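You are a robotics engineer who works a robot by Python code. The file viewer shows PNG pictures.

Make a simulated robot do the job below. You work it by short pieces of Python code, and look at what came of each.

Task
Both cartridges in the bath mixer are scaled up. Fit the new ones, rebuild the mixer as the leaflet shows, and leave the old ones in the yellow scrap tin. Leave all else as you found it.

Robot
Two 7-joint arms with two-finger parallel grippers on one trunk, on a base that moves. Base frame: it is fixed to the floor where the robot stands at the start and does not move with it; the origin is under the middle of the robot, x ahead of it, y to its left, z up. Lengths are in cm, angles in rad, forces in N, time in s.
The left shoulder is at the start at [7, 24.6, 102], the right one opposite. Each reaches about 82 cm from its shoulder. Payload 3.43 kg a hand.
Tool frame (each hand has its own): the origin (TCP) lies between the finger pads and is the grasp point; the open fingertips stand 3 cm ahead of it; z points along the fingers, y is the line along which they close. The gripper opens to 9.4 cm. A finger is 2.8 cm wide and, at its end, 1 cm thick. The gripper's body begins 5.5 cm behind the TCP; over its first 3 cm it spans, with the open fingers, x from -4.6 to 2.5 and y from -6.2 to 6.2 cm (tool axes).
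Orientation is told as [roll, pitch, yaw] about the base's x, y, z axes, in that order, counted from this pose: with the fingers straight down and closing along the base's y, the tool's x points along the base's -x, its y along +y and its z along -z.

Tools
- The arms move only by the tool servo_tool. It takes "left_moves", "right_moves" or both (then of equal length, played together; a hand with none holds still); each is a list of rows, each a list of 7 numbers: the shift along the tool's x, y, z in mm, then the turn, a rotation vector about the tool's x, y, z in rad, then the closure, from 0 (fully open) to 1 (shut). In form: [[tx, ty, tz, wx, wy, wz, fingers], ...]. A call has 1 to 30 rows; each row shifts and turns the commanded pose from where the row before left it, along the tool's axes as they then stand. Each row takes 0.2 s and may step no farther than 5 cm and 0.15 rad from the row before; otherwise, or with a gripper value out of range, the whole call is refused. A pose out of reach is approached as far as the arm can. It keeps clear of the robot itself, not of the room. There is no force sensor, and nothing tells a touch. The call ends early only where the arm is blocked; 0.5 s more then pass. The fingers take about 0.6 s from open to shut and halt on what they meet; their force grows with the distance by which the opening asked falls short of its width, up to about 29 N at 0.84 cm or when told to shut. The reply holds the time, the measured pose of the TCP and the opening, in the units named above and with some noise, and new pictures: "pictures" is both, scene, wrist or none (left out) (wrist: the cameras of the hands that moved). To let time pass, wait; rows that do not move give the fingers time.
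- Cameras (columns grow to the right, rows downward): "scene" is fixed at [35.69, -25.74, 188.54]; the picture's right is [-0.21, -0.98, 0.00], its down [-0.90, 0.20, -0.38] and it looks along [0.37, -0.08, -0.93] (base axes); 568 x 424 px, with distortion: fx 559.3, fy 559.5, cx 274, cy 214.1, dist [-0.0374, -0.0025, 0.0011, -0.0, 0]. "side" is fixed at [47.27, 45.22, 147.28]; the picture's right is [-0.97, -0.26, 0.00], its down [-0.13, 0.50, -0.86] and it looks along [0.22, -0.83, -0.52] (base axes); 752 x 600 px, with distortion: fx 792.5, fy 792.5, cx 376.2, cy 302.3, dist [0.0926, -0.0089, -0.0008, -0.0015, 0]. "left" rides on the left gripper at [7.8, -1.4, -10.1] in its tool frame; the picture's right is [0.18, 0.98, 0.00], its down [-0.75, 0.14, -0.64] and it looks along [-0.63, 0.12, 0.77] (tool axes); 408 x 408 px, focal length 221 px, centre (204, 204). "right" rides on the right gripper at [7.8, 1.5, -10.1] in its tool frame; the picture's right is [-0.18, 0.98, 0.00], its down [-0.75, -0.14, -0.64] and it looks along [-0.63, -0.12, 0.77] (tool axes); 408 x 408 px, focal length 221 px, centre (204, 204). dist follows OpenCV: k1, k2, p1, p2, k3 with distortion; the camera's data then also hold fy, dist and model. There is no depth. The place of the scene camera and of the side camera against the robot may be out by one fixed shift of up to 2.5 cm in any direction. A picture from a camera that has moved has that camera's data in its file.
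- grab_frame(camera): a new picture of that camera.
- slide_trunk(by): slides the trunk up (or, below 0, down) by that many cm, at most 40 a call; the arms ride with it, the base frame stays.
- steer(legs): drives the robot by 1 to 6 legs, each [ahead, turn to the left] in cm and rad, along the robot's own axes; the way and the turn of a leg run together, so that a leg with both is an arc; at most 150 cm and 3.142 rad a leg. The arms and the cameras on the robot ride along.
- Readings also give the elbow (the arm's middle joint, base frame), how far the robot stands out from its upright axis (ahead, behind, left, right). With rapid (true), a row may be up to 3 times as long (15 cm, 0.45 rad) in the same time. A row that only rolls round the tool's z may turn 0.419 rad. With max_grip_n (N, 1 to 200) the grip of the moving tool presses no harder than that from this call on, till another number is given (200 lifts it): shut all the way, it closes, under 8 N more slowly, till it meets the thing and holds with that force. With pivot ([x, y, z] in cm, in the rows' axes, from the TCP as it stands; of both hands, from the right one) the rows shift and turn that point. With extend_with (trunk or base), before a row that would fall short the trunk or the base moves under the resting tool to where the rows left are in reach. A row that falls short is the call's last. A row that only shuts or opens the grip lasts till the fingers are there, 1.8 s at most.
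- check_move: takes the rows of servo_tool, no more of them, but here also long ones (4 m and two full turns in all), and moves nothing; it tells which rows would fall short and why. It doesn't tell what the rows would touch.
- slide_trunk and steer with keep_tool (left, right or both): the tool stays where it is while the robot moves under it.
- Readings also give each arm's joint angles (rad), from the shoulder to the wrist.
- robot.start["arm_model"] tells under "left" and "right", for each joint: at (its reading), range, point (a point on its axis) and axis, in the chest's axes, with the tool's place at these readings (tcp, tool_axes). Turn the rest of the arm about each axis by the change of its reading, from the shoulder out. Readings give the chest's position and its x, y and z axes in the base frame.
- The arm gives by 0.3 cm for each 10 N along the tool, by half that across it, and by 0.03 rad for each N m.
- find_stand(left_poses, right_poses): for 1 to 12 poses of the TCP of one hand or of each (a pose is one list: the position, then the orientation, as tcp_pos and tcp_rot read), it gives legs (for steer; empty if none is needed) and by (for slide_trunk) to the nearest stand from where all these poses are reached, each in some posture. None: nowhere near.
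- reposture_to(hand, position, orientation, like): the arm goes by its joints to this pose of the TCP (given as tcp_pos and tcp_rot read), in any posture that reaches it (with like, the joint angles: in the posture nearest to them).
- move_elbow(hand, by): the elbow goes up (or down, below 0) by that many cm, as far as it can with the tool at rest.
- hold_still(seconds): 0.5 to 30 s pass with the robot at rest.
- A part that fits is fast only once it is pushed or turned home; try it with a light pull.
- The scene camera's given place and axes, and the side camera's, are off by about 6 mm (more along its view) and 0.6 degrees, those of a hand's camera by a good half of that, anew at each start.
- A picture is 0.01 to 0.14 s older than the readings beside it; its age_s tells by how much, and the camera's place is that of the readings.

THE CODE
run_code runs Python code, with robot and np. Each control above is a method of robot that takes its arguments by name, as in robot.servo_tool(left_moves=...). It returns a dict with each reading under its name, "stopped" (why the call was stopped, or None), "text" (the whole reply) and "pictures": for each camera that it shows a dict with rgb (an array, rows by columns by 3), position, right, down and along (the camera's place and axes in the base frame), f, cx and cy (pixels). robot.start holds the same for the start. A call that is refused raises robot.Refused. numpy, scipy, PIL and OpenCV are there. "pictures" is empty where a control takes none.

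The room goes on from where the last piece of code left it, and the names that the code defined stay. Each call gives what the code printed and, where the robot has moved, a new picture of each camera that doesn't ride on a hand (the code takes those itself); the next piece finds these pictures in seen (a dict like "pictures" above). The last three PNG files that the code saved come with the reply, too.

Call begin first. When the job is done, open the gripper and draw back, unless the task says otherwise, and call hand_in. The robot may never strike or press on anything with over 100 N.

Request:
begin()

```text
The code runs in /workdir/runs/start0.
clock: 0.0
left_tcp_pos: [51.91, 2.32, 119.38]
left_tcp_rot: [-0.001, 0.0, 0.001]
left_gripper_width: 9.39
left_joint angles: [2.487, -0.227, 0.593, 0.494, 0.857, -2.604, 1.587]
left_elbow: [25.82, 16.33, 122.44]
right_tcp_pos: [34.06, -25.4, 121.77]
right_tcp_rot: [0.002, -0.003, 0.001]
right_gripper_width: 9.39
right_joint angles: [2.96, 0.819, 1.005, 1.632, 0.621, -2.838, 2.051]
right_elbow: [12.63, -43.88, 123.11]
trunk travel left (down, up): [-60.0, 24.0]
robot x, y, heading: [0.54, 0.01, 0.0]
stands out: [56.8, 27.2, 31.1, 51.9]
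chest position: [-0.06, -0.03, 101.94]
chest axes: [[1.0, 0.0, -0.0001], [0.0, 1.0, 0.0001], [0.0001, -0.0001, 1.0]]
at 0 s; pictures: scene, side
```

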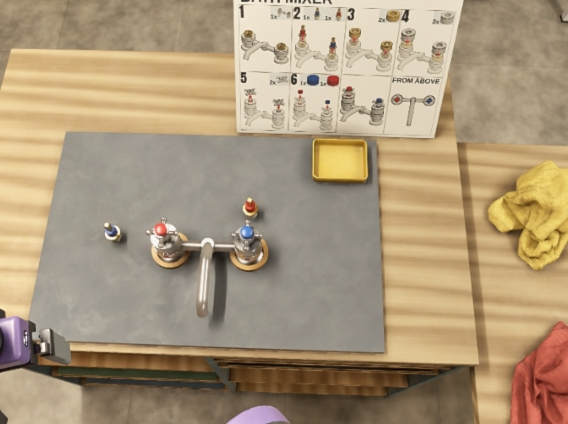

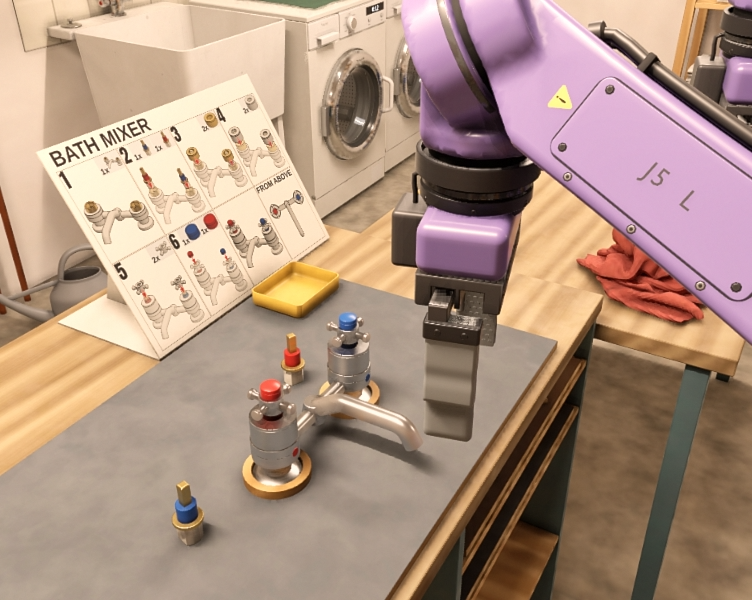

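```python
from PIL import Image
import cv2
print(robot.start.keys())
print(robot.start['text'])
print(robot.start['arm_model'])
for k,v in robot.start['pictures'].items():
    print(k,{a:b for a,b in v.items() if a!='rgb'})
def save(p,name,crop=None,s=1):
    im=Image.fromarray(p['rgb'] if isinstance(p,dict) else p)
    if crop: im=im.crop(crop)
    if s!=1: im=im.resize((int(im.width*s),int(im.height*s)),Image.LANCZOS)
    im.save(name+'.png')
P=robot.start['pictures']
save(P['side'],'a',(30,60,340,370),3.5)
save(P['scene'],'b',(220,0,470,150),5)
r=robot.grab_frame(camera='left')
print(r.keys(), r['text'])
save(r['pictures']['left'],'c',None,2)
```

```text
dict_keys(['stopped', 'text', 'clock', 'left_tcp_pos', 'left_tcp_rot', 'left_gripper_width', 'left_joint angles', 'left_elbow', 'right_tcp_pos', 'right_tcp_rot', 'right_gripper_width', 'right_joint angles', 'right_elbow', 'trunk travel left (down, up)', 'robot x, y, heading', 'stands out', 'chest position', 'chest axes', 'pictures', 'arm_model'])
clock: 0.0
left_tcp_pos: [51.91, 2.32, 119.38]
left_tcp_rot: [-0.001, 0.0, 0.001]
left_gripper_width: 9.39
left_joint angles: [2.487, -0.227, 0.593, 0.494, 0.857, -2.604, 1.587]
left_elbow: [25.82, 16.33, 122.44]
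right_tcp_pos: [34.06, -25.4, 121.77]
right_tcp_rot: [0.002, -0.003, 0.001]
right_gripper_width: 9.39
right_joint angles: [2.96, 0.819, 1.005, 1.632, 0.621, -2.838, 2.051]
right_elbow: [12.63, -43.88, 123.11]
trunk travel left (down, up): [-60.0, 24.0]
robot x, y, heading: [0.54, 0.01, 0.0]
stands out: [56.8, 27.2, 31.1, 51.9]
chest position: [-0.06, -0.03, 101.94]
chest axes: [[1.0, 0.0, -0.0001], [0.0, 1.0, 0.0001], [0.0001, -0.0001, 1.0]]
{'left': {'at': [2.48744, -0.22619, 0.59271, 0.49393, 0.85608, -2.60403, 1.58563], 'range': [[-1.15192, 2.96706], [-0.40143, 2.56563], [-2.56563, 2.56563], [0.03491, 2.51327], [-2.86234, 2.86234], [-2.86234, 2.86234], [-3.00197, 3.00197]], 'point': [[6.99, 17.72, 0.01], [6.99, 24.64, 0.0], [12.14, 22.7, 6.72], [25.88, 16.54, 20.61], [33.74, 12.77, 27.5], [51.88, 2.41, 36.47], [51.89, 2.41, 30.97]], 'axis': [[0.0, -1.0, 0.0001], [-0.7936, 0.0001, 0.6084], [-0.5929, 0.2242, -0.7734], [0.5566, 0.8082, -0.1924], [-0.7979, 0.4555, -0.3947], [-0.8663, 0.0132, 0.4994], [-0.0009, 0.0001, 1.0]], 'slides': [False, False, False, False, False, False, False], 'tcp': [51.9, 2.4, 17.47], 'tool_axes': [[-1.0, 0.0004, -0.0009], [0.0004, 1.0, -0.0001], [0.0009, -0.0001, -1.0]]}, 'right': {'at': [2.96008, 0.81769, 1.00566, 1.63188, 0.62116, -2.83791, 2.05146], 'range': [[-1.15192, 2.96706], [-0.40143, 2.56563], [-2.56563, 2.56563], [0.03491, 2.51327], [-2.86234, 2.86234], [-2.86234, 2.86234], [-3.00197, 3.00197]], 'point': [[6.99, -17.69, 0.01], [6.99, -24.61, 0.01], [8.06, -30.95, 5.86], [12.45, -44.02, 21.0], [19.67, -39.43, 28.09], [33.98, -25.3, 38.71], [33.99, -25.29, 33.21]], 'axis': [[0.0, -1.0, 0.0001], [0.9836, 0.0, -0.1804], [0.1234, -0.7295, 0.6728], [-0.7601, 0.3664, 0.5366], [0.6292, 0.6211, 0.4672], [0.7683, 0.4018, -0.4983], [0.0018, 0.0012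, -1.0]], 'slides': [False, False, False, False, False, False, False], 'tcp': [34.01, -25.28, 19.71], 'tool_axes': [[-1.0, -0.0012, -0.0018], [-0.0012, 1.0, 0.0012], [0.0018, 0.0012, -1.0]]}}
scene {'position': array([ 35.69, -25.74, 188.54]), 'right': array([-0.2148, -0.9767,  0.    ]), 'down': array([-0.9038,  0.1988, -0.3791]), 'along': array([ 0.3703, -0.0814, -0.9254]), 'f': 559.3, 'cx': 274.0, 'cy': 214.1, 'fy': 559.5, 'dist': array([-0.0374, -0.0025,  0.0011, -0.    ,  0.    ]), 'model': 'radial', 'age_s': 0.117}
right {'position': array([ 26.04, -23.87, 131.74]), 'right': array([0.183 , 0.9831, 0.0016]), 'down': array([ 0.7523, -0.1411,  0.6436]), 'along': array([ 0.633 , -0.1165, -0.7654]), 'f': 220.7, 'cx': 204.0, 'cy': 204.0, 'age_s': 0.115}
left {'position': array([ 43.99,   1.12, 129.48]), 'right': array([-1.858e-01,  9.826e-01, -4.000e-04]), 'down': array([0.7531, 0.1426, 0.6421]), 'along': array([ 0.6311,  0.1189, -0.7666]), 'f': 220.7, 'cx': 204.0, 'cy': 204.0, 'age_s': 0.109}
side {'position': array([ 47.27,  45.22, 147.28]), 'right': array([-0.9656, -0.26  ,  0.    ]), 'down': array([-0.1343,  0.4986, -0.8564]), 'along': array([ 0.2227, -0.8269, -0.5164]), 'f': 792.5, 'cx': 376.2, 'cy': 302.3, 'fy': 792.5, 'dist': array([ 0.0926, -0.0089, -0.0008, -0.0015,  0.    ]), 'model': 'radial', 'age_s': 0.118}
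dict_keys(['stopped', 'text', 'taken', 'pictures']) taken
at 0 s; pictures: a.png, b.png, c.png
```

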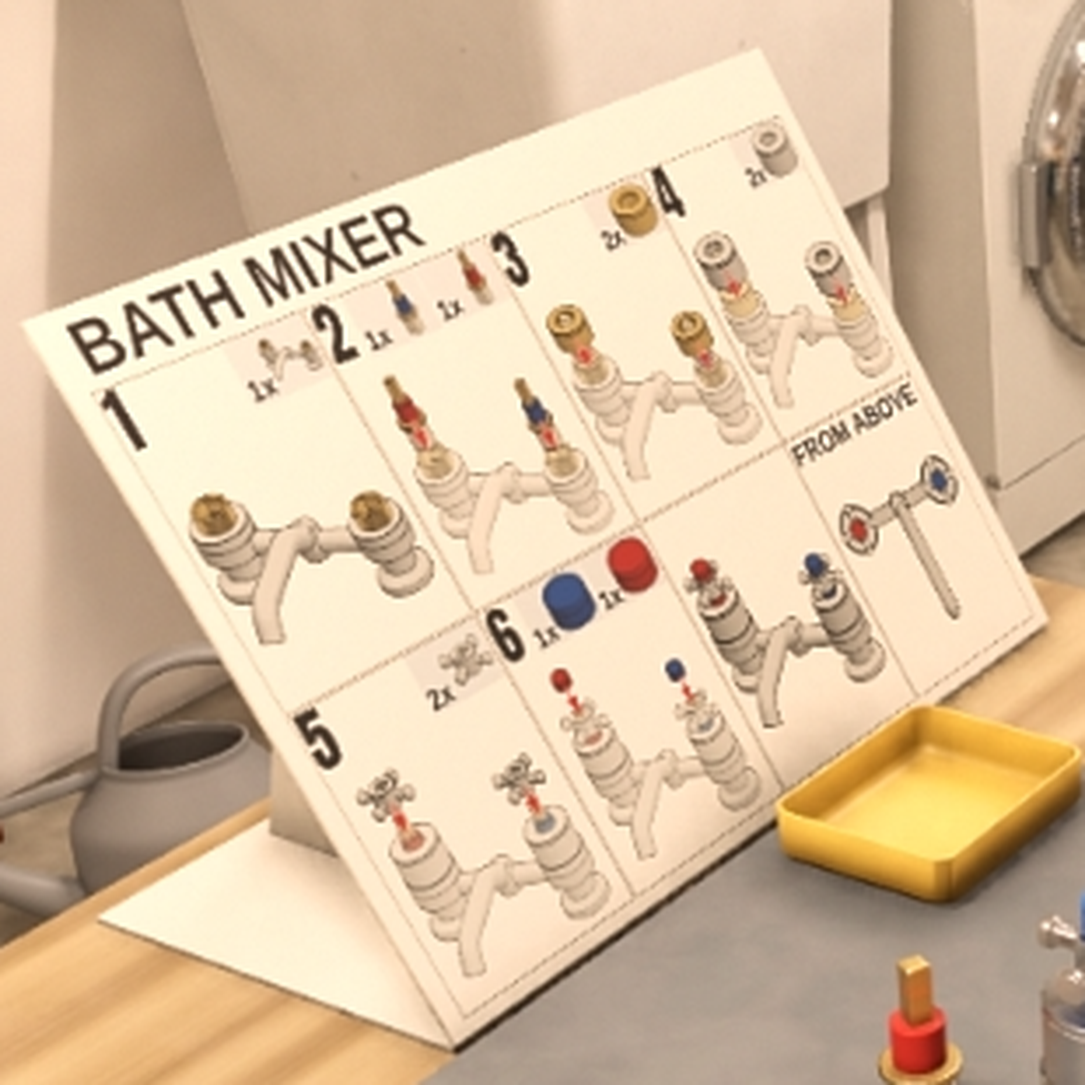

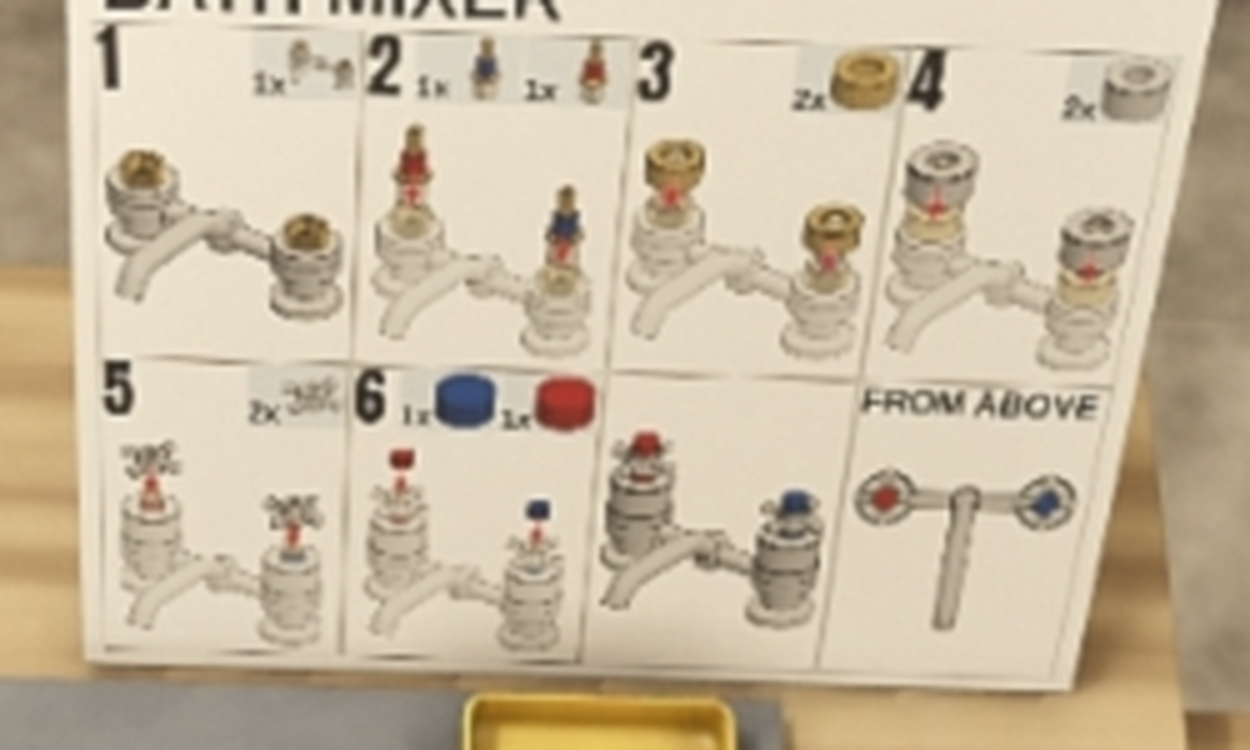

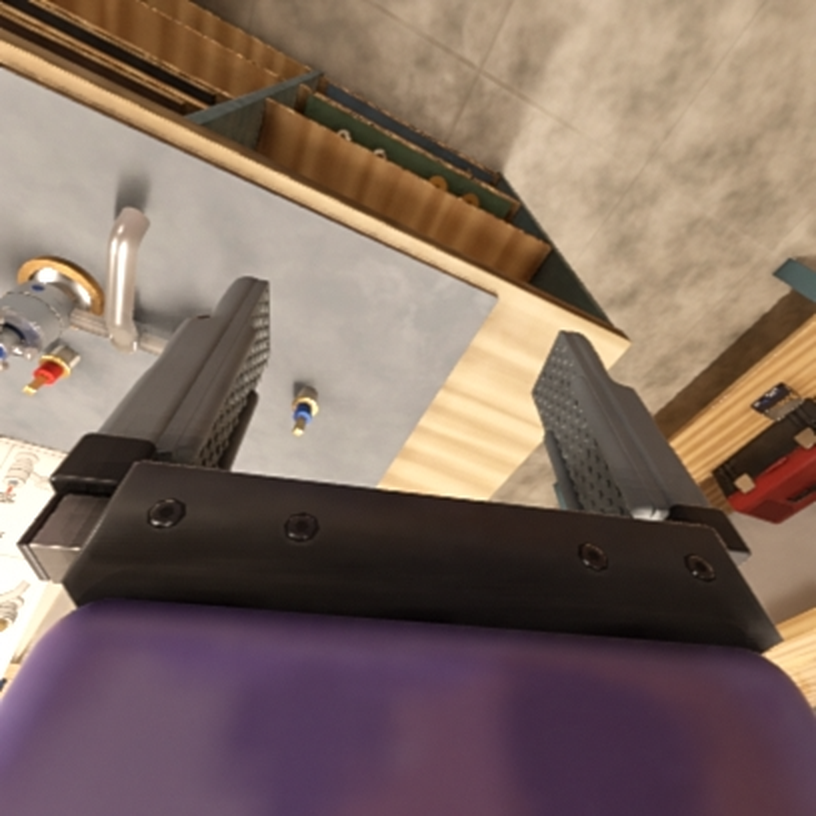

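```python
save(P['side'],'a',(150,290,440,560),4)
save(P['scene'],'b',(90,180,290,330),6)
def ray(p,u,v):
    if 'dist' in p:
        K=np.array([[p['f'],0,p['cx']],[0,p['fy'],p['cy']],[0,0,1]])
        x,y=cv2.undistortPoints(np.array([[[u,v]]],float),K,np.array(p['dist'],float))[0,0]
    else:
        x,y=(u-p['cx'])/p['f'],(v-p['cy'])/p['f']
    d=np.array(p['along'])+x*np.array(p['right'])+y*np.array(p['down'])
    return np.array(p['position'],float),d/np.linalg.norm(d)
def tri(*obs):
    A=np.zeros((3,3));b=np.zeros(3);R=[]
    for p,u,v in obs:
        o,d=ray(p,u,v);M=np.eye(3)-np.outer(d,d);A+=M;b+=M@o;R.append((o,M))
    X=np.linalg.solve(A,b)
    return X.round(2),[round(float(np.linalg.norm(M@(X-o))),2) for o,M in R]
def onz(p,u,v,z):
    o,d=ray(p,u,v);return (o+d*(z-o[2])/d[2]).round(2)
def proj(p,X):
    X=np.atleast_2d(np.array(X,float))-np.array(p['position'])
    c=np.stack([X@np.array(p['right']),X@np.array(p['down']),X@np.array(p['along'])],1)
    if 'dist' in p:
        K=np.array([[p['f'],0,p['cx']],[0,p['fy'],p['cy']],[0,0,1]])
        return cv2.projectPoints(c,np.zeros(3),np.zeros(3),K,np.array(p['dist'],float))[0][:,0]
    return np.stack([p['cx']+p['f']*c[:,0]/c[:,2],p['cy']+p['f']*c[:,1]/c[:,2]],1)
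S,D=P['scene'],P['side']
print('red cap',tri((S,160.5,228),(D,270,386)))
print('blue cap',tri((S,247,230),(D,347.5,317)))
print('blue new top',tri((S,107,224),(D,183,484)))
print('red new top',tri((S,249.5,199),(D,292,335)))
print('mat corner',tri((S,385,351),(D,557,342)))
print('tin',tri((S,314,180),(D,298,311)))
```

```text
red cap (array([ 73.83, -13.94,  98.62]), [0.45, 0.45])
blue cap (array([ 70.18, -28.47,  98.64]), [0.37, 0.37])
blue new top (array([78.82, -3.78, 93.64]), [0.46, 0.46])
red new top (array([ 77.94, -30.27,  93.69]), [0.33, 0.33])
mat corner (array([ 46.6 , -48.56,  86.33]), [0.3, 0.3])
tin (array([ 82.05, -43.9 ,  88.17]), [0.68, 0.68])
at 0 s; pictures: a.png, b.png
```

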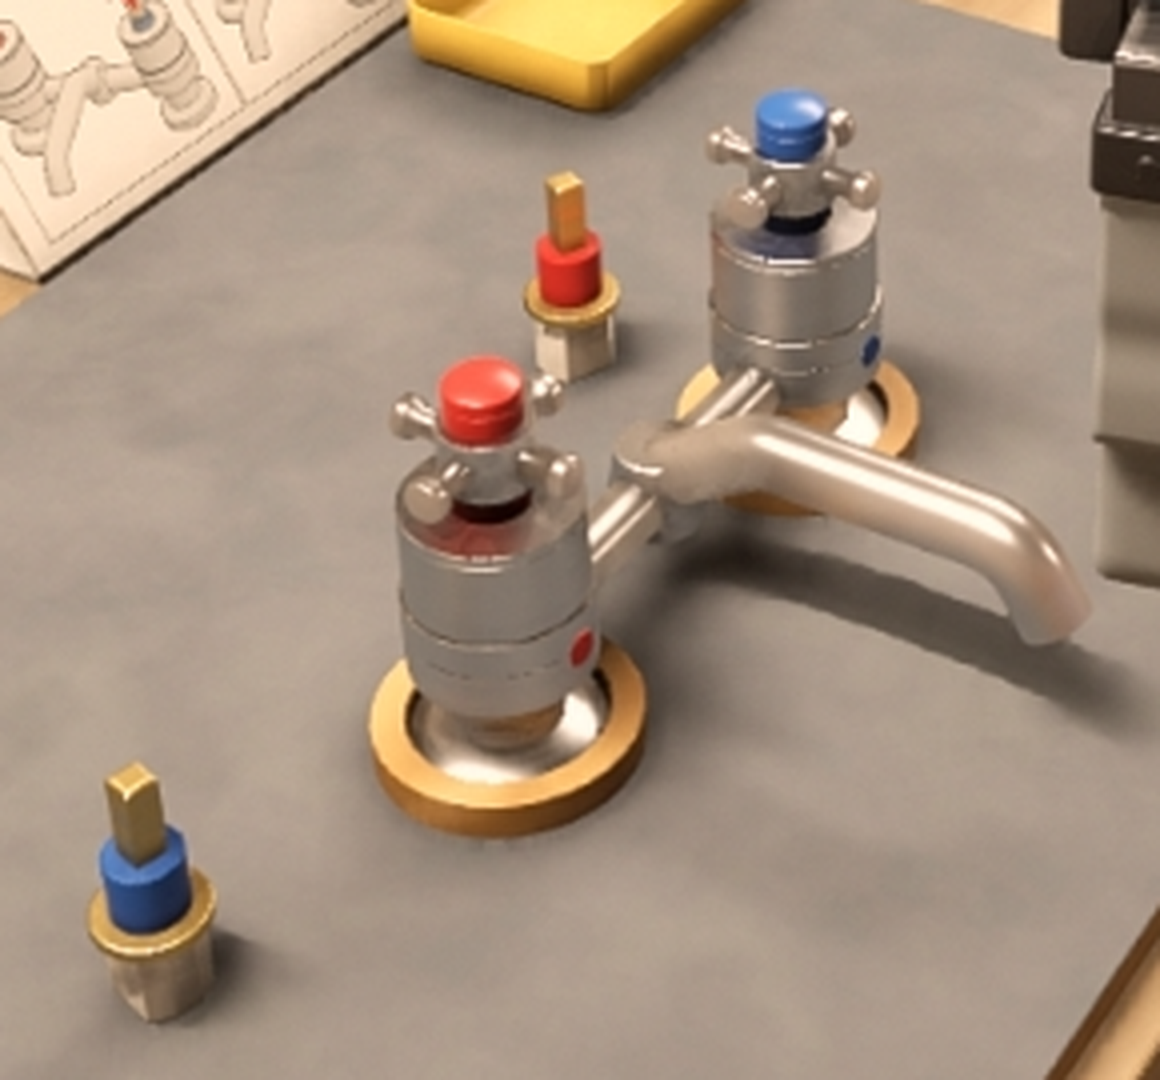

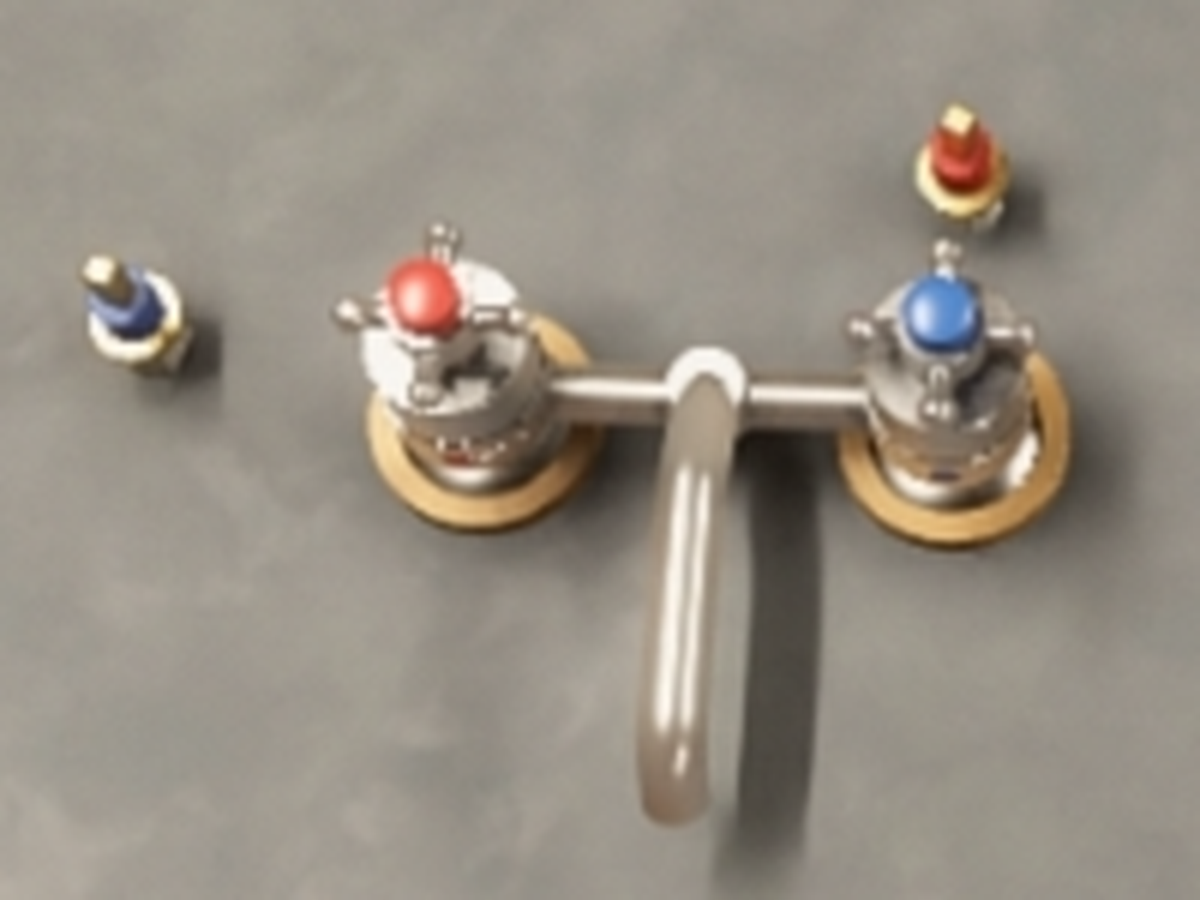

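```python
from scipy.spatial.transform import Rotation as Rot
R0=np.diag([-1.,1,-1])
def rpy2R(r): return Rot.from_euler('xyz',r).as_matrix()@R0
def R2rpy(R): return Rot.from_matrix(R@R0.T).as_euler('xyz')
for n,(u,v) in dict(e1=(75,350),e2=(470,364),m1=(30,340),m2=(385,351),m3=(377,140),m4=(66,131),l1=(237,133),l2=(435,138),t2=(475,367),t3=(478,420)).items():
    print(n,onz(S,u,v,86.3))
print(robot.find_stand(right_poses=[[70.2,-28.5,93,0,0,0],[73.8,-13.9,93,0,0,0],[78.8,-3.8,92,0,0,0],[84,-48,93,0,0,0],[73.8,-13.9,110,0,0,0]]))
print(robot.find_stand(left_poses=[[73.8,-13.9,93,0,0,0],[78.8,-3.8,92,0,0,0],[78,-30,92,0,0,0]],right_poses=[[70.2,-28.5,93,0,0,0],[78.8,-3.8,92,0,0,0],[84,-48,93,0,0,0]]))
r=robot.grab_frame(camera='right');save(r['pictures']['right'],'c',None,2)
```

```text
e1 [58.43  6.09 86.3 ]
e2 [ 40.75 -62.8   86.3 ]
m1 [61.96 14.05 86.3 ]
m2 [ 46.31 -48.54  86.3 ]
m3 [ 88.35 -59.4   86.3 ]
m4 [104.66   4.21  86.3 ]
l1 [ 96.27 -31.09  86.3 ]
l2 [ 86.22 -71.49  86.3 ]
t2 [ 40.06 -63.5   86.3 ]
t3 [ 31.44 -60.96  86.3 ]
{'stopped': None, 'text': 'legs: [[0.0, -0.321], [23.72, 0.0], [0.0, 0.845]]\nby: 0.0', 'legs': [[0.0, -0.321], [23.72, 0.0], [0.0, 0.845]], 'by': 0.0, 'pictures': {}}
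{'stopped': None, 'text': 'legs: None\nby: None', 'legs': None, 'by': None, 'pictures': {}}
at 0 s; pictures: scene, side, c.png
```

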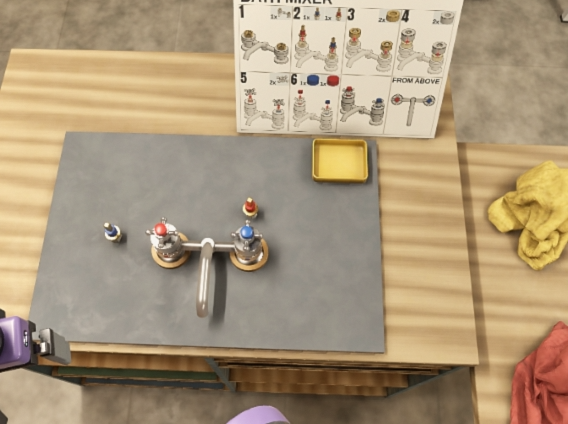

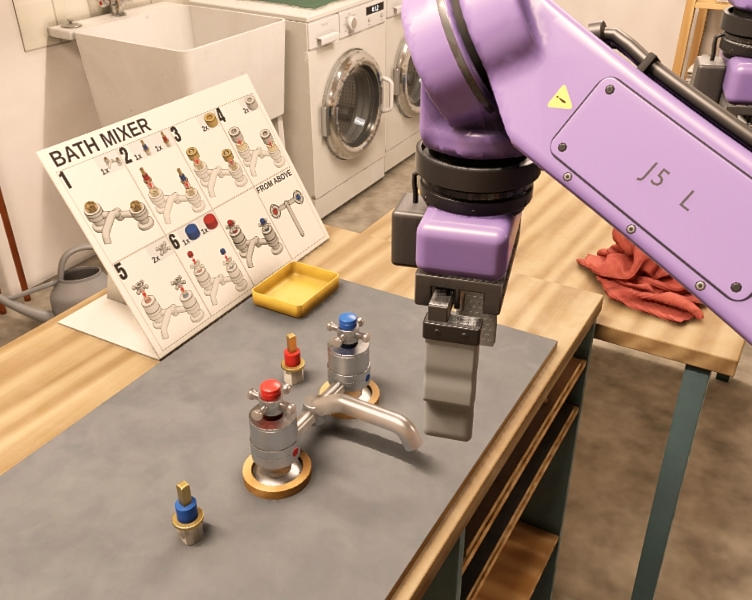

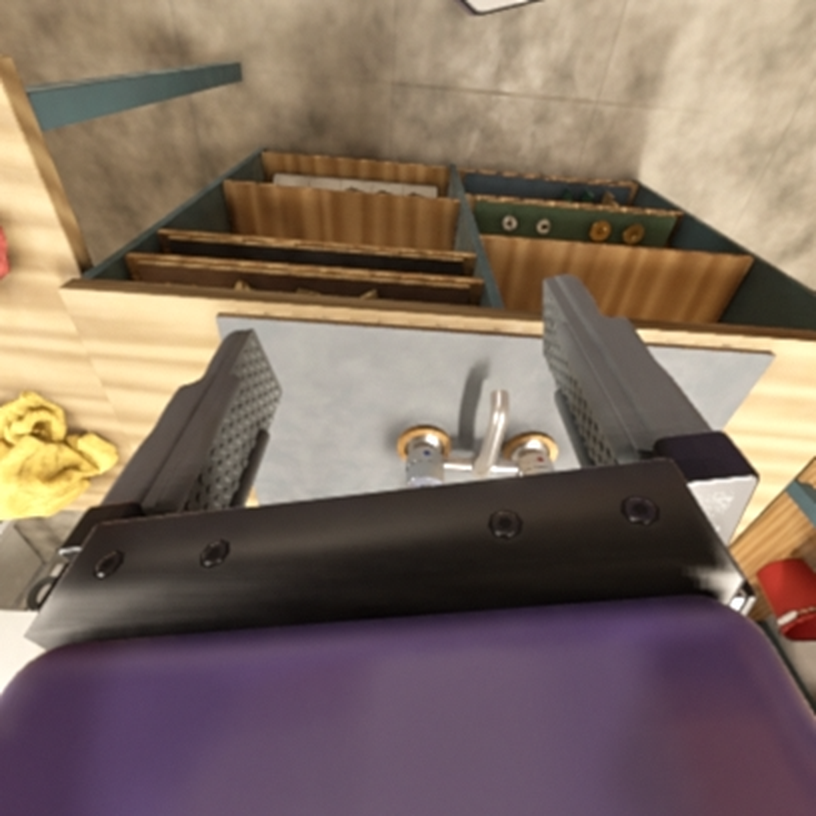

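```python
r=robot.steer(legs=[[0,0.25],[12,0],[0,-0.501]])
print(r['text'])
for k,v in r['pictures'].items(): print(k,{a:b for a,b in v.items() if a!='rgb'})
```

```text
clock: 4.0
left_tcp_pos: [62.81, -7.3, 119.56]
left_tcp_rot: [-0.001, -0.001, -0.244]
left_gripper_width: 9.39
left_joint angles: [2.485, -0.227, 0.593, 0.49, 0.86, -2.609, 1.59]
left_elbow: [41.08, 12.66, 122.53]
right_tcp_pos: [38.7, -29.8, 121.75]
right_tcp_rot: [0.0, -0.001, -0.243]
right_gripper_width: 9.39
right_joint angles: [2.962, 0.817, 1.002, 1.632, 0.618, -2.834, 2.046]
right_elbow: [13.09, -42.48, 122.86]
trunk travel left (down, up): [-60.0, 24.0]
robot x, y, heading: [11.8, 2.97, -0.245]
stands out: [56.8, 27.2, 31.1, 51.9]
chest position: [11.75, 3.09, 102.07]
chest axes: [[0.9702, -0.2422, 0.0], [0.2422, 0.9702, 0.0004], [-0.0001, -0.0004, 1.0]]
scene {'position': array([ 35.69, -25.74, 188.54]), 'right': array([-0.2148, -0.9767,  0.    ]), 'down': array([-0.9038,  0.1988, -0.3791]), 'along': array([ 0.3703, -0.0814, -0.9254]), 'f': 559.3, 'cx': 274.0, 'cy': 214.1, 'fy': 559.5, 'dist': array([-0.0374, -0.0025,  0.0011, -0.    ,  0.    ]), 'model': 'radial', 'age_s': 0.108}
at 4 s; pictures: scene, side
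```

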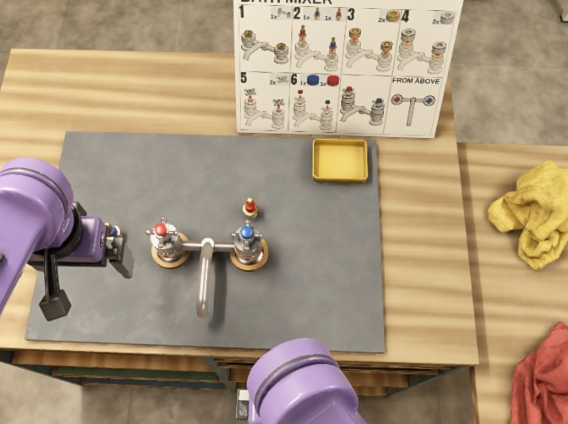

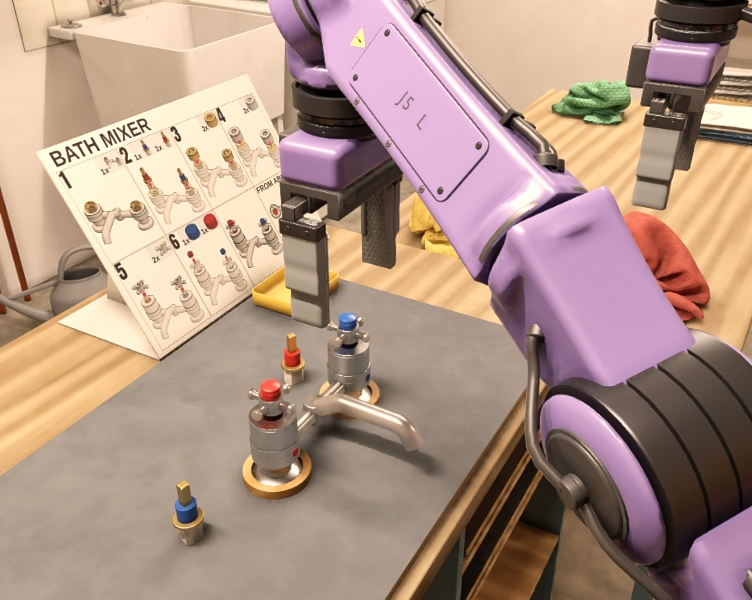

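```python
r=robot.steer(legs=[[12.5,0]])
print(r['text'])
H=-0.251
ea=np.array([np.cos(H),np.sin(H),0]);el=np.array([-np.sin(H),np.cos(H),0]);ez=np.array([0,0,1.])
def B(a,l,z): return a*ea+l*el+z*ez
def toB(X): X=np.array(X);return np.array([X@ea,X@el,X[2]]).round(2)
last=r
grip={'left':0.,'right':0.}
def pose(h,r=None):
    r=r or last
    return np.array(r[h+'_tcp_pos'],float),rpy2R(r[h+'_tcp_rot'])
def Rb(yaw=0,pitch=0,roll=0): return rpy2R([roll,pitch,H+yaw])
def rows_to(p0,Ra,p1,Rc,g,step=3.,astep=0.12,n=None):
    dv=Rot.from_matrix(Ra.T@Rc).as_rotvec()
    n=n or max(1,int(np.ceil(max(np.linalg.norm(p1-p0)/step,np.linalg.norm(dv)/astep))))
    rows=[];R=Ra.copy();dR=Rot.from_rotvec(dv/n).as_matrix()
    for i in range(n):
        t=R.T@(p1-p0)/n*10
        rows.append([*map(float,t),*map(float,dv/n),float(g)]);R=R@dR
    return rows
def show(h):
    p,R=pose(h);e=R2rpy(R)
    print(h,'B',toB(p),'rpy',(e-[0,0,H]).round(3),'w',last[h+'_gripper_width'],'q',last[h+'_joint angles'],'t',last['clock'],'stop',last['stopped'])
def servo(h,rows,**kw):
    global last
    for i in range(0,len(rows),30):
        last=robot.servo_tool(**{h+'_moves':rows[i:i+30]},**kw)
        if last['stopped']: print('STOPPED',last['stopped']);break
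    return last
def check(h,p,R):
    p0,Ra=pose(h)
    return robot.check_move(**{h+'_moves':rows_to(p0,Ra,p,R,0,n=10)})['text']
show('left');show('right');print(toB([*r['robot x, y, heading'][:2],0]))
print(check('left',B(50,45,110),Rb(0)))
print(check('right',B(70,-10,112),Rb(0)))
```

```text
clock: 5.4
left_tcp_pos: [74.55, -10.33, 119.64]
left_tcp_rot: [0.0, -0.004, -0.245]
left_gripper_width: 9.39
left_joint angles: [2.487, -0.227, 0.593, 0.49, 0.86, -2.609, 1.59]
left_elbow: [53.26, 9.62, 122.63]
right_tcp_pos: [50.44, -32.73, 121.9]
right_tcp_rot: [0.001, -0.005, -0.243]
right_gripper_width: 9.39
right_joint angles: [2.964, 0.817, 1.002, 1.632, 0.62, -2.834, 2.047]
right_elbow: [25.31, -45.82, 123.25]
trunk travel left (down, up): [-60.1, 23.9]
robot x, y, heading: [24.06, 0.37, -0.25]
stands out: [56.5, 27.2, 31.1, 51.9]
chest position: [23.78, 0.04, 102.1]
chest axes: [[0.9699, -0.2437, 0.0027], [0.2437, 0.9699, 0.0002], [-0.0026, 0.0005, 1.0]]
left B [ 74.78   8.51 119.64] rpy [-0.    -0.004  0.006] w 9.39 q [2.487, -0.227, 0.593, 0.49, 0.86, -2.609, 1.59] t 5.4 stop None
right B [ 56.99 -19.18 121.9 ] rpy [ 0.001 -0.005  0.008] w 9.39 q [2.964, 0.817, 1.002, 1.632, 0.62, -2.834, 2.047] t 5.4 stop None
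[23.21  6.33  0.  ]
left hand would fall short: row 9, 10 (row 9: joint 1, 6 at its end (1 is at the shoulder); short by 4.2 cm and 0.0 rad; the last pose is in reach with the trunk moved by 10.0 cm; with extend_with the robot looks for a place from which the rows are in reach)
every row is in reach
at 5 s; pictures: scene, side
```

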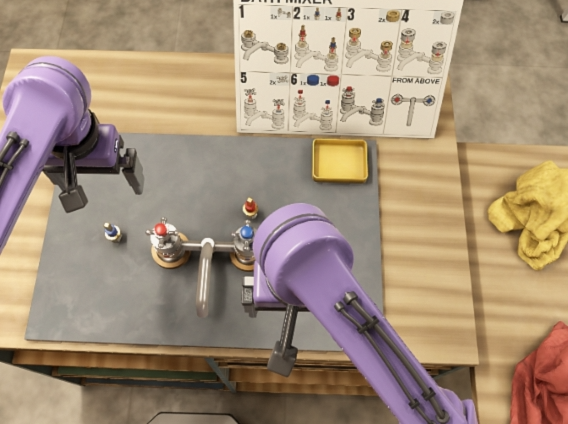

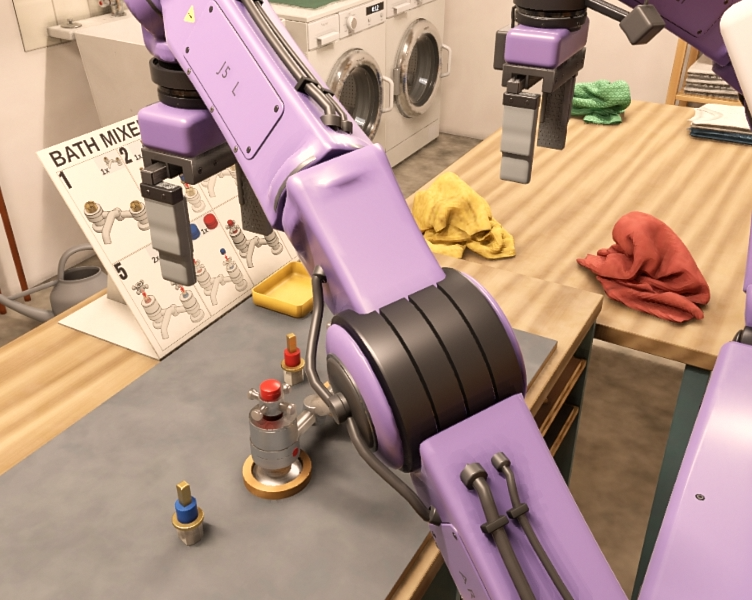

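```python
from scipy.optimize import least_squares
AM=robot.start['arm_model']
def fk_chest(h,q):
    m=AM[h];T=np.eye(4);pts=[]
    for i in range(7):
        a=np.array(m['axis'][i]);a=a/np.linalg.norm(a);p=np.array(m['point'][i])
        pts.append(T[:3,:3]@p+T[:3,3])
        R=Rot.from_rotvec(a*(q[i]-m['at'][i])).as_matrix()
        M=np.eye(4);M[:3,:3]=R;M[:3,3]=p-R@p;T=T@M
    return T[:3,:3]@np.array(m['tcp'])+T[:3,3],T[:3,:3]@np.array(m['tool_axes']).T,np.array(pts)
def fk(h,q,dz=0):
    C=np.array(last['chest axes']).T
    if C[1,0]>0: C=C.T
    c=np.array(last['chest position'])+[0,0,dz]
    p,R,pts=fk_chest(h,q)
    return C@p+c,C@R,pts@C.T+c
for h in('left','right'):
    p,R,pts=fk(h,last[h+'_joint angles']);print(p,R2rpy(R),last[h+'_tcp_pos'],pts[3])
def ik(h,p,R,q0,dz=0,w=0.02):
    lo,hi=np.array(AM[h]['range']).T
    def f(q):
        a,b,_=fk(h,q,dz);return np.r_[a-p,20*Rot.from_matrix(b@R.T).as_rotvec(),w*(q-q0)]
    s=least_squares(f,np.clip(q0,lo+.03,hi-.03),bounds=(lo+.02,hi-.02))
    return s.x,np.linalg.norm(s.fun[:6])
q0=np.array(last['right_joint angles'])
for dz in(0,10,20):
  for n,X in dict(red=B(75,4.9,92),redhi=B(75,4.9,108),blue=B(75,-10,92),nb=B(77.3,15.9,91),nr=B(83,-10,91),tin=B(92,-26,94),near=B(62,-20,90)).items():
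    q,e=ik('right',X,Rb(0),q0,dz);print(dz,n,q.round(2),round(e,2),toB(fk('right',q,dz)[2][3]))
```

```text
[ 74.63722736 -10.27193778 119.79087256] [-0.0004683  -0.00453134 -0.24619101] [74.55, -10.33, 119.64] [ 52.85703685   9.76182204 122.76983289]
[ 50.51294036 -32.743518   121.92855071] [ 0.00242224 -0.0048433  -0.24527609] [50.44, -32.73, 121.9] [ 25.00603288 -45.6504597  123.15324586]
0 red [ 2.11  0.21  1.12  1.41 -0.49 -1.65  1.52] 0.0 [ 55.57 -22.05 115.85]
0 redhi [ 2.32  0.11  1.16  1.09 -0.08 -2.08  1.58] 0.0 [ 52.19 -19.02 121.12]
0 blue [ 2.11  0.66  1.13  1.66 -0.62 -1.75  1.43] 0.0 [ 51.85 -34.17 113.71]
0 nb [ 2.07 -0.25  0.94  0.88 -0.2  -1.67  1.4 ] 0.0 [ 54.98  -8.9  113.76]
0 nr [ 2.04  0.44  1.05  1.25 -0.54 -1.72  1.2 ] 0.0 [ 55.19 -28.56 113.12]
0 tin [ 1.81  0.2   0.92  0.19 -0.24 -2.07  0.65] 0.41 [ 58.6  -22.02 107.15]
0 near [ 2.37  1.24  0.95  2.25 -0.7  -1.86  1.52] 0.0 [ 39.74 -45.13 109.39]
10 red [ 1.95  0.2   1.05  1.45 -0.71 -1.44  1.49] 0.0 [ 57.5  -21.75 121.54]
10 redhi [ 2.2   0.2   1.15  1.33 -0.35 -1.79  1.53] 0.0 [ 54.29 -21.5  128.11]
10 blue [ 1.96  0.65  1.05  1.7  -0.85 -1.51  1.37] 0.0 [ 53.46 -34.06 120.2 ]
10 nb [ 1.91 -0.27  0.87  0.93 -0.37 -1.44  1.35] 0.0 [ 56.43  -8.61 119.55]
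10 nr [ 1.9   0.43  0.97  1.28 -0.7  -1.48  1.12] 0.0 [ 56.55 -28.38 119.49]
10 tin [ 1.75  0.27  0.69  0.41 -0.2  -1.73  0.54] 0.0 [ 58.53 -24.29 115.11]
10 near [ 2.17  1.22  0.83  2.27 -1.06 -1.57  1.43] 0.0 [ 41.22 -45.05 117.27]
20 red [ 1.78  0.14  0.95  1.39 -0.86 -1.24  1.43] 0.0 [ 58.85 -20.01 126.69]
20 redhi [ 2.05  0.21  1.1   1.44 -0.58 -1.56  1.51] 0.0 [ 56.39 -22.1  134.2 ]
20 blue [ 1.8   0.59  0.96  1.64 -1.04 -1.28  1.31] 0.0 [ 55.35 -32.58 126.22]
20 nb [ 1.71 -0.35  0.74  0.81 -0.44 -1.28  1.26] 0.0 [ 56.69  -6.82 123.66]
20 nr [ 1.75  0.36  0.87  1.2  -0.79 -1.25  1.02] 0.0 [ 57.99 -26.49 125.18]
20 tin [ 1.49  0.19  0.77  0.19 -0.3  -1.62  0.43] 0.2 [ 58.73 -22.04 117.9 ]
20 near [ 1.91  1.12  0.77  2.17 -1.38 -1.28  1.39] 0.0 [ 44.5  -43.79 124.98]
at 5 s; pictures: none, as the robot has not moved
```

```python
last=robot.slide_trunk(by=10)
cmd={}
def move(h,p=None,R=None,g=None,step=3.,astep=0.12,n=None,fix=True,quiet=False,**kw):
    p0,Ra=pose(h)
    p=p0 if p is None else np.array(p,float);R=Ra if R is None else R
    if g is not None: grip[h]=g
    servo(h,rows_to(p0,Ra,p,R,grip[h],step,astep,n),**kw)
    if not quiet: show(h);print('   err',toB(pose(h)[0]-p),Rot.from_matrix(pose(h)[1]@R.T).as_rotvec().round(3))
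    return last
print(check('left',B(70,42,110),Rb(0)))
move('left',B(70,42,112),Rb(0))
print(toB(last['left_elbow']))
```

```text
every row is in reach
left B [ 69.97  41.79 111.94] rpy [-0.001 -0.003 -0.004] w 9.39 q [2.962, 0.648, 0.185, 1.705, -0.168, -1.672, 0.728] t 10.5 stop None
   err [-0.03 -0.21 -0.06] [-0.002 -0.003 -0.004]
[ 37.12  47.37 134.43]
at 11 s; pictures: scene, side
```

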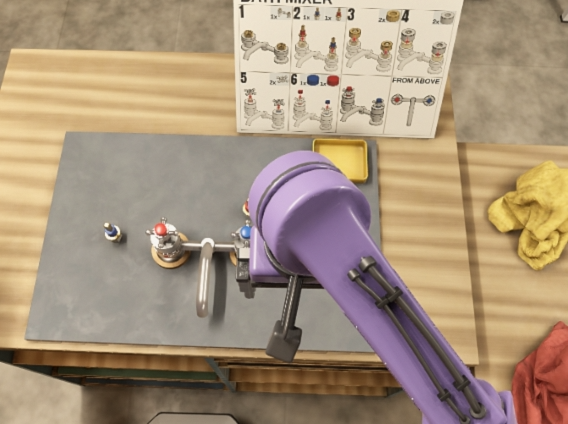

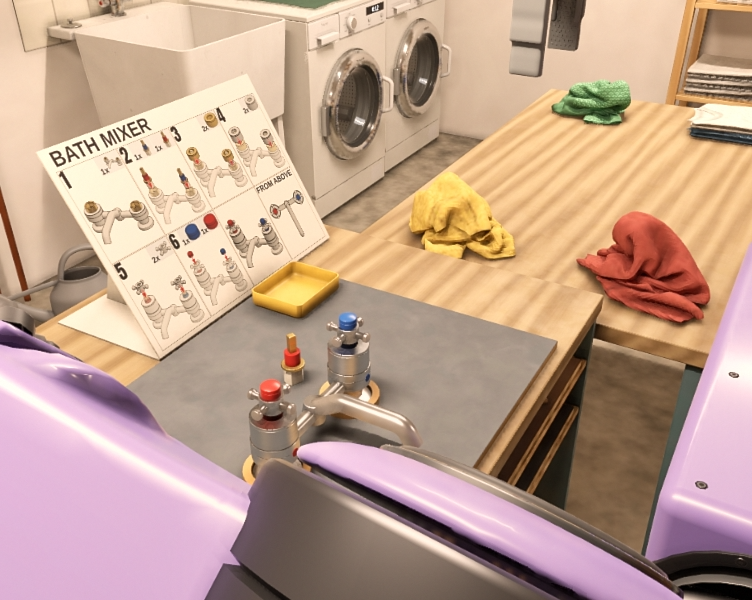

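```python
last=robot.move_elbow(hand='left',by=-25)
show('left');print(toB(last['left_elbow']))
```

```text
left B [ 70.18  41.92 112.07] rpy [-0.003 -0.003 -0.004] w 9.39 q [1.805, 1.162, 1.831, 1.703, -0.225, -2.728, 1.759] t 12.8 stop None
[ 43.6   56.19 115.77]
at 13 s; pictures: scene, side
```

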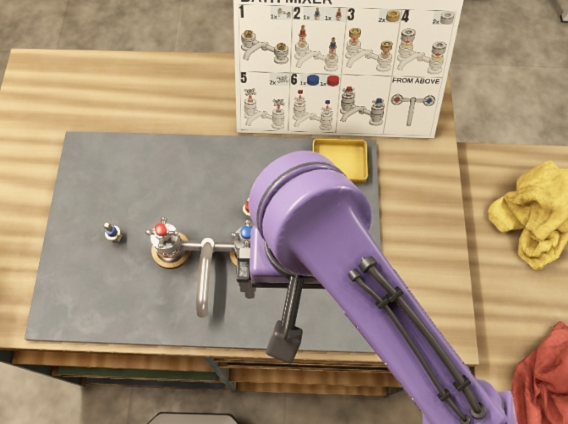

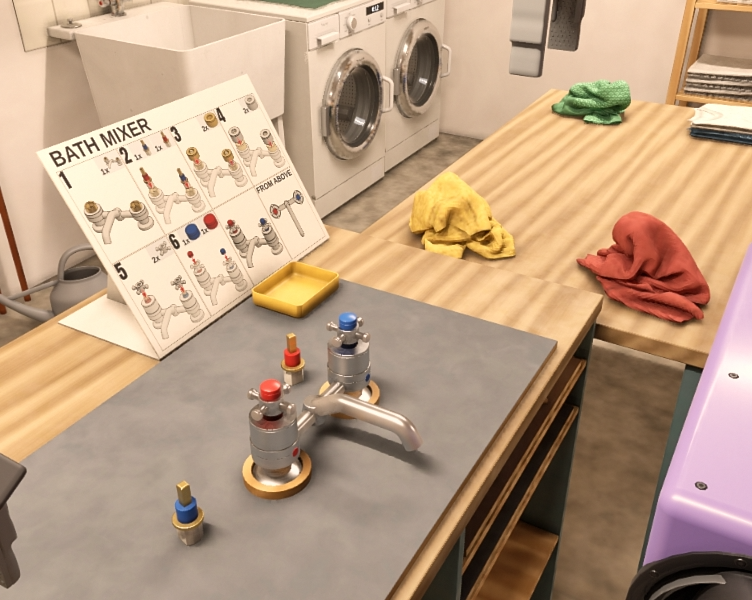

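```python
def grab(c,n=1):
    ps=[robot.grab_frame(camera=c)['pictures'][c] for i in range(n)]
    p=dict(ps[-1]);p['rgb']=np.mean([q['rgb'] for q in ps],0).round().astype(np.uint8);return p
d=grab('side',6)
src=np.float32([[37,152],[246,74],[329,239],[160,359]]);dst=np.float32([[0,0],[1800,0],[1800,1270],[0,1270]])
W=cv2.warpPerspective(d['rgb'],cv2.getPerspectiveTransform(src,dst),(1800,1270),flags=cv2.INTER_LANCZOS4)
save(W,'a')
```

```text
at 13 s; pictures: a.png
```

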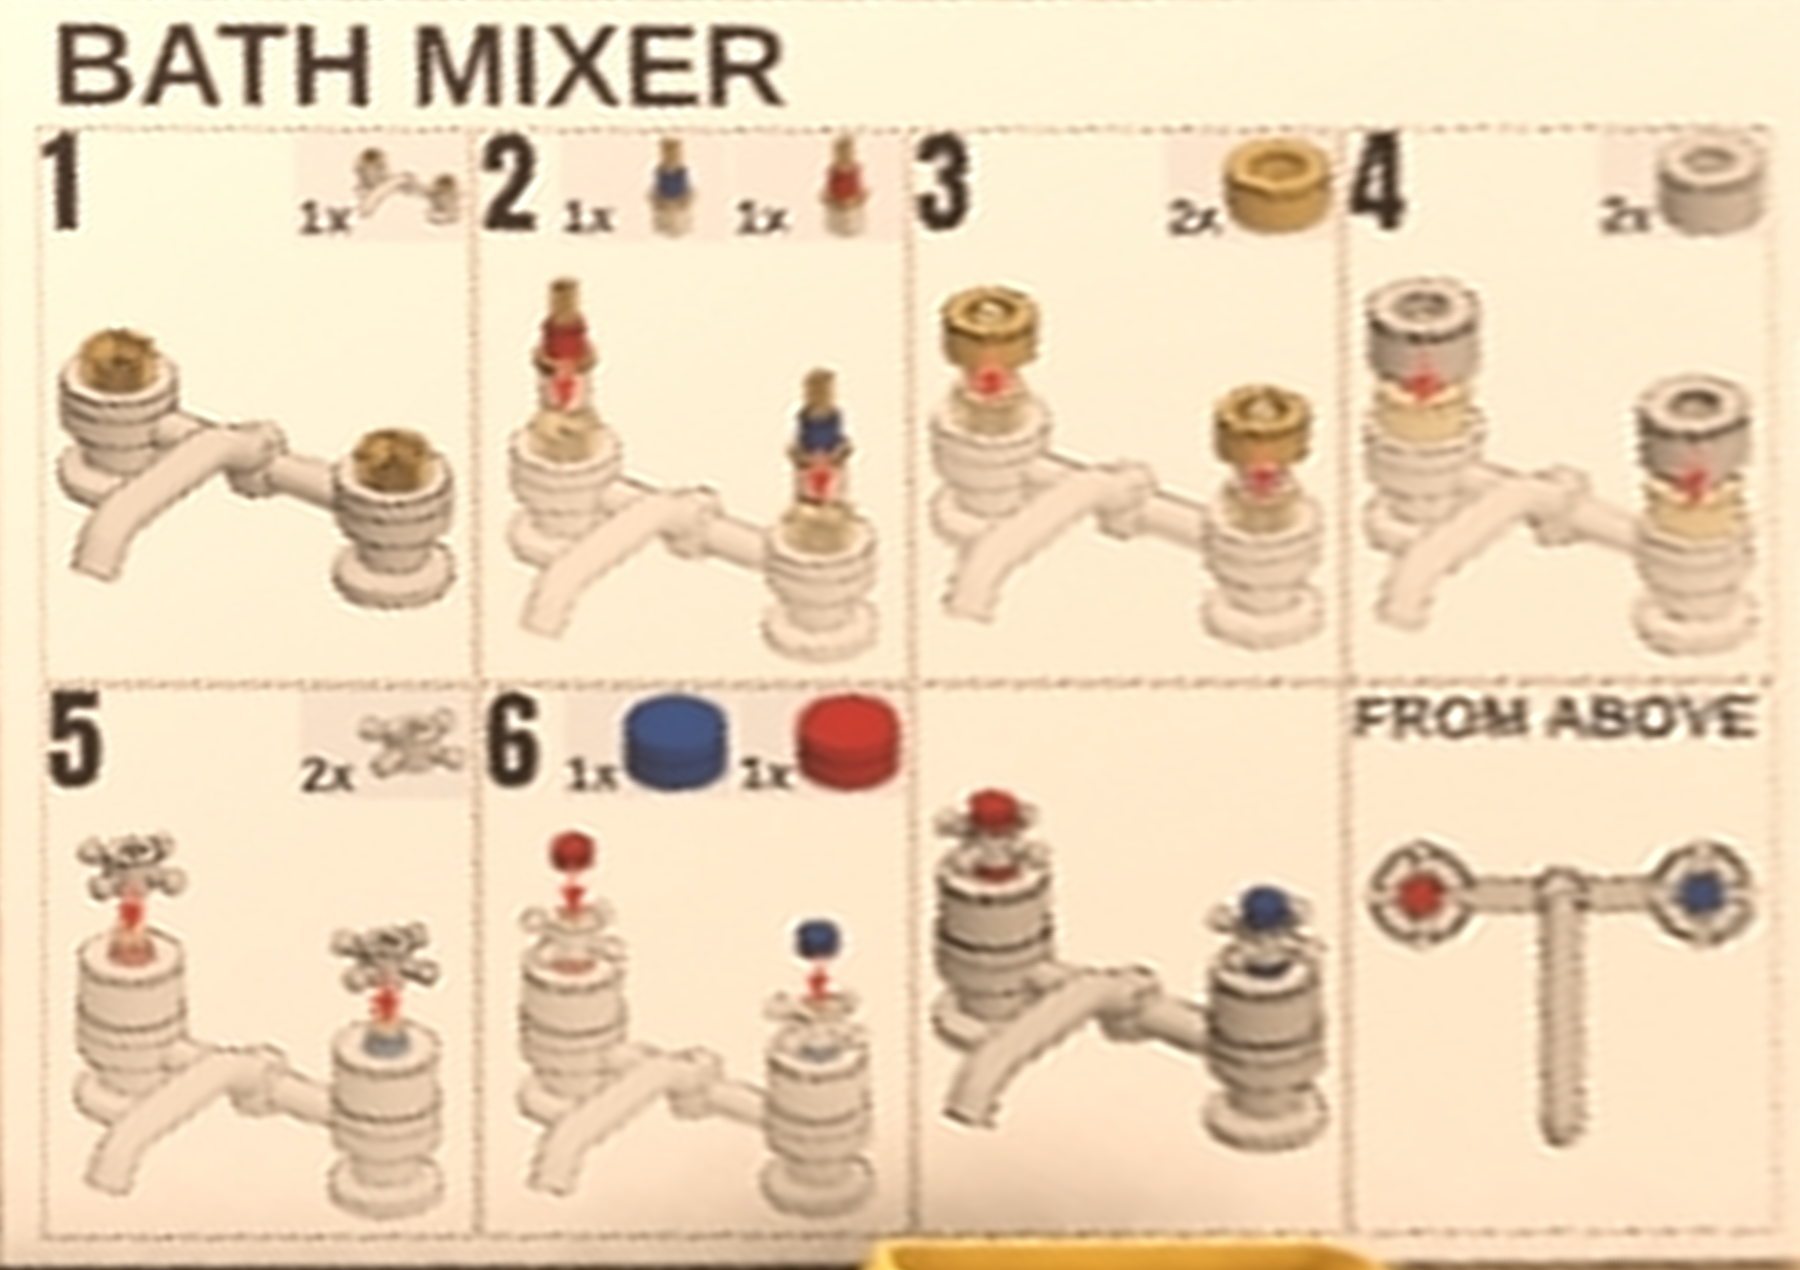

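```python
views=[]
def look(h='right',n=2,store=True):
    global last
    ps=[];Ps=[];Rs=[]
    for i in range(n):
        last=robot.hold_still(seconds=0.5)
        p,R=pose(h);Ps.append(p);Rs.append(R)
        ps.append(robot.grab_frame(camera=h)['pictures'][h])
    v=dict(ps[-1]);v['rgb']=np.mean([q['rgb'] for q in ps],0).round().astype(np.uint8)
    for k in('position','right','down','along'): v[k]=np.mean([q[k] for q in ps],0)
    v['tp']=np.mean(Ps,0);v['tR']=Rot.from_matrix(np.array(Rs)).mean().as_matrix();v['w']=last[h+'_gripper_width']
    v['spread']=np.ptp(Ps,axis=0)
    if store: views.append(v)
    return v
def sheet(ims,name,cols=3,s=1.5,crop=None):
    ims=[i['rgb'] if isinstance(i,dict) else i for i in ims]
    if crop: ims=[i[crop[1]:crop[3],crop[0]:crop[2]] for i in ims]
    ims=[cv2.resize(i,None,fx=s,fy=s,interpolation=cv2.INTER_CUBIC) for i in ims]
    while len(ims)%cols: ims.append(np.zeros_like(ims[0]))
    save(np.vstack([np.hstack(ims[i:i+cols]) for i in range(0,len(ims),cols)]),name)
print(toB([73.83,-13.94,98.6]),toB([70.18,-28.47,98.6]))
move('right',B(75,-10,106),Rb(0))
v=look(n=4);print(v['spread'],v['tR'].T@(v['position']-v['tp']))
save(v,'a',None,2.5)
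```

```text
[74.98  4.83 98.6 ] [ 75.05 -10.15  98.6 ]
right B [ 74.89 -10.17 106.03] rpy [-0.002  0.001 -0.001] w 9.39 q [1.948, 0.707, 1.45, 1.634, -0.576, -2.072, 1.632] t 15.6 stop None
   err [-0.11 -0.17  0.03] [-0.002  0.001 -0.001]
[0.   0.01 0.01] [  7.66833272   1.30481281 -10.21013004]
at 18 s; pictures: scene, side, a.png
```

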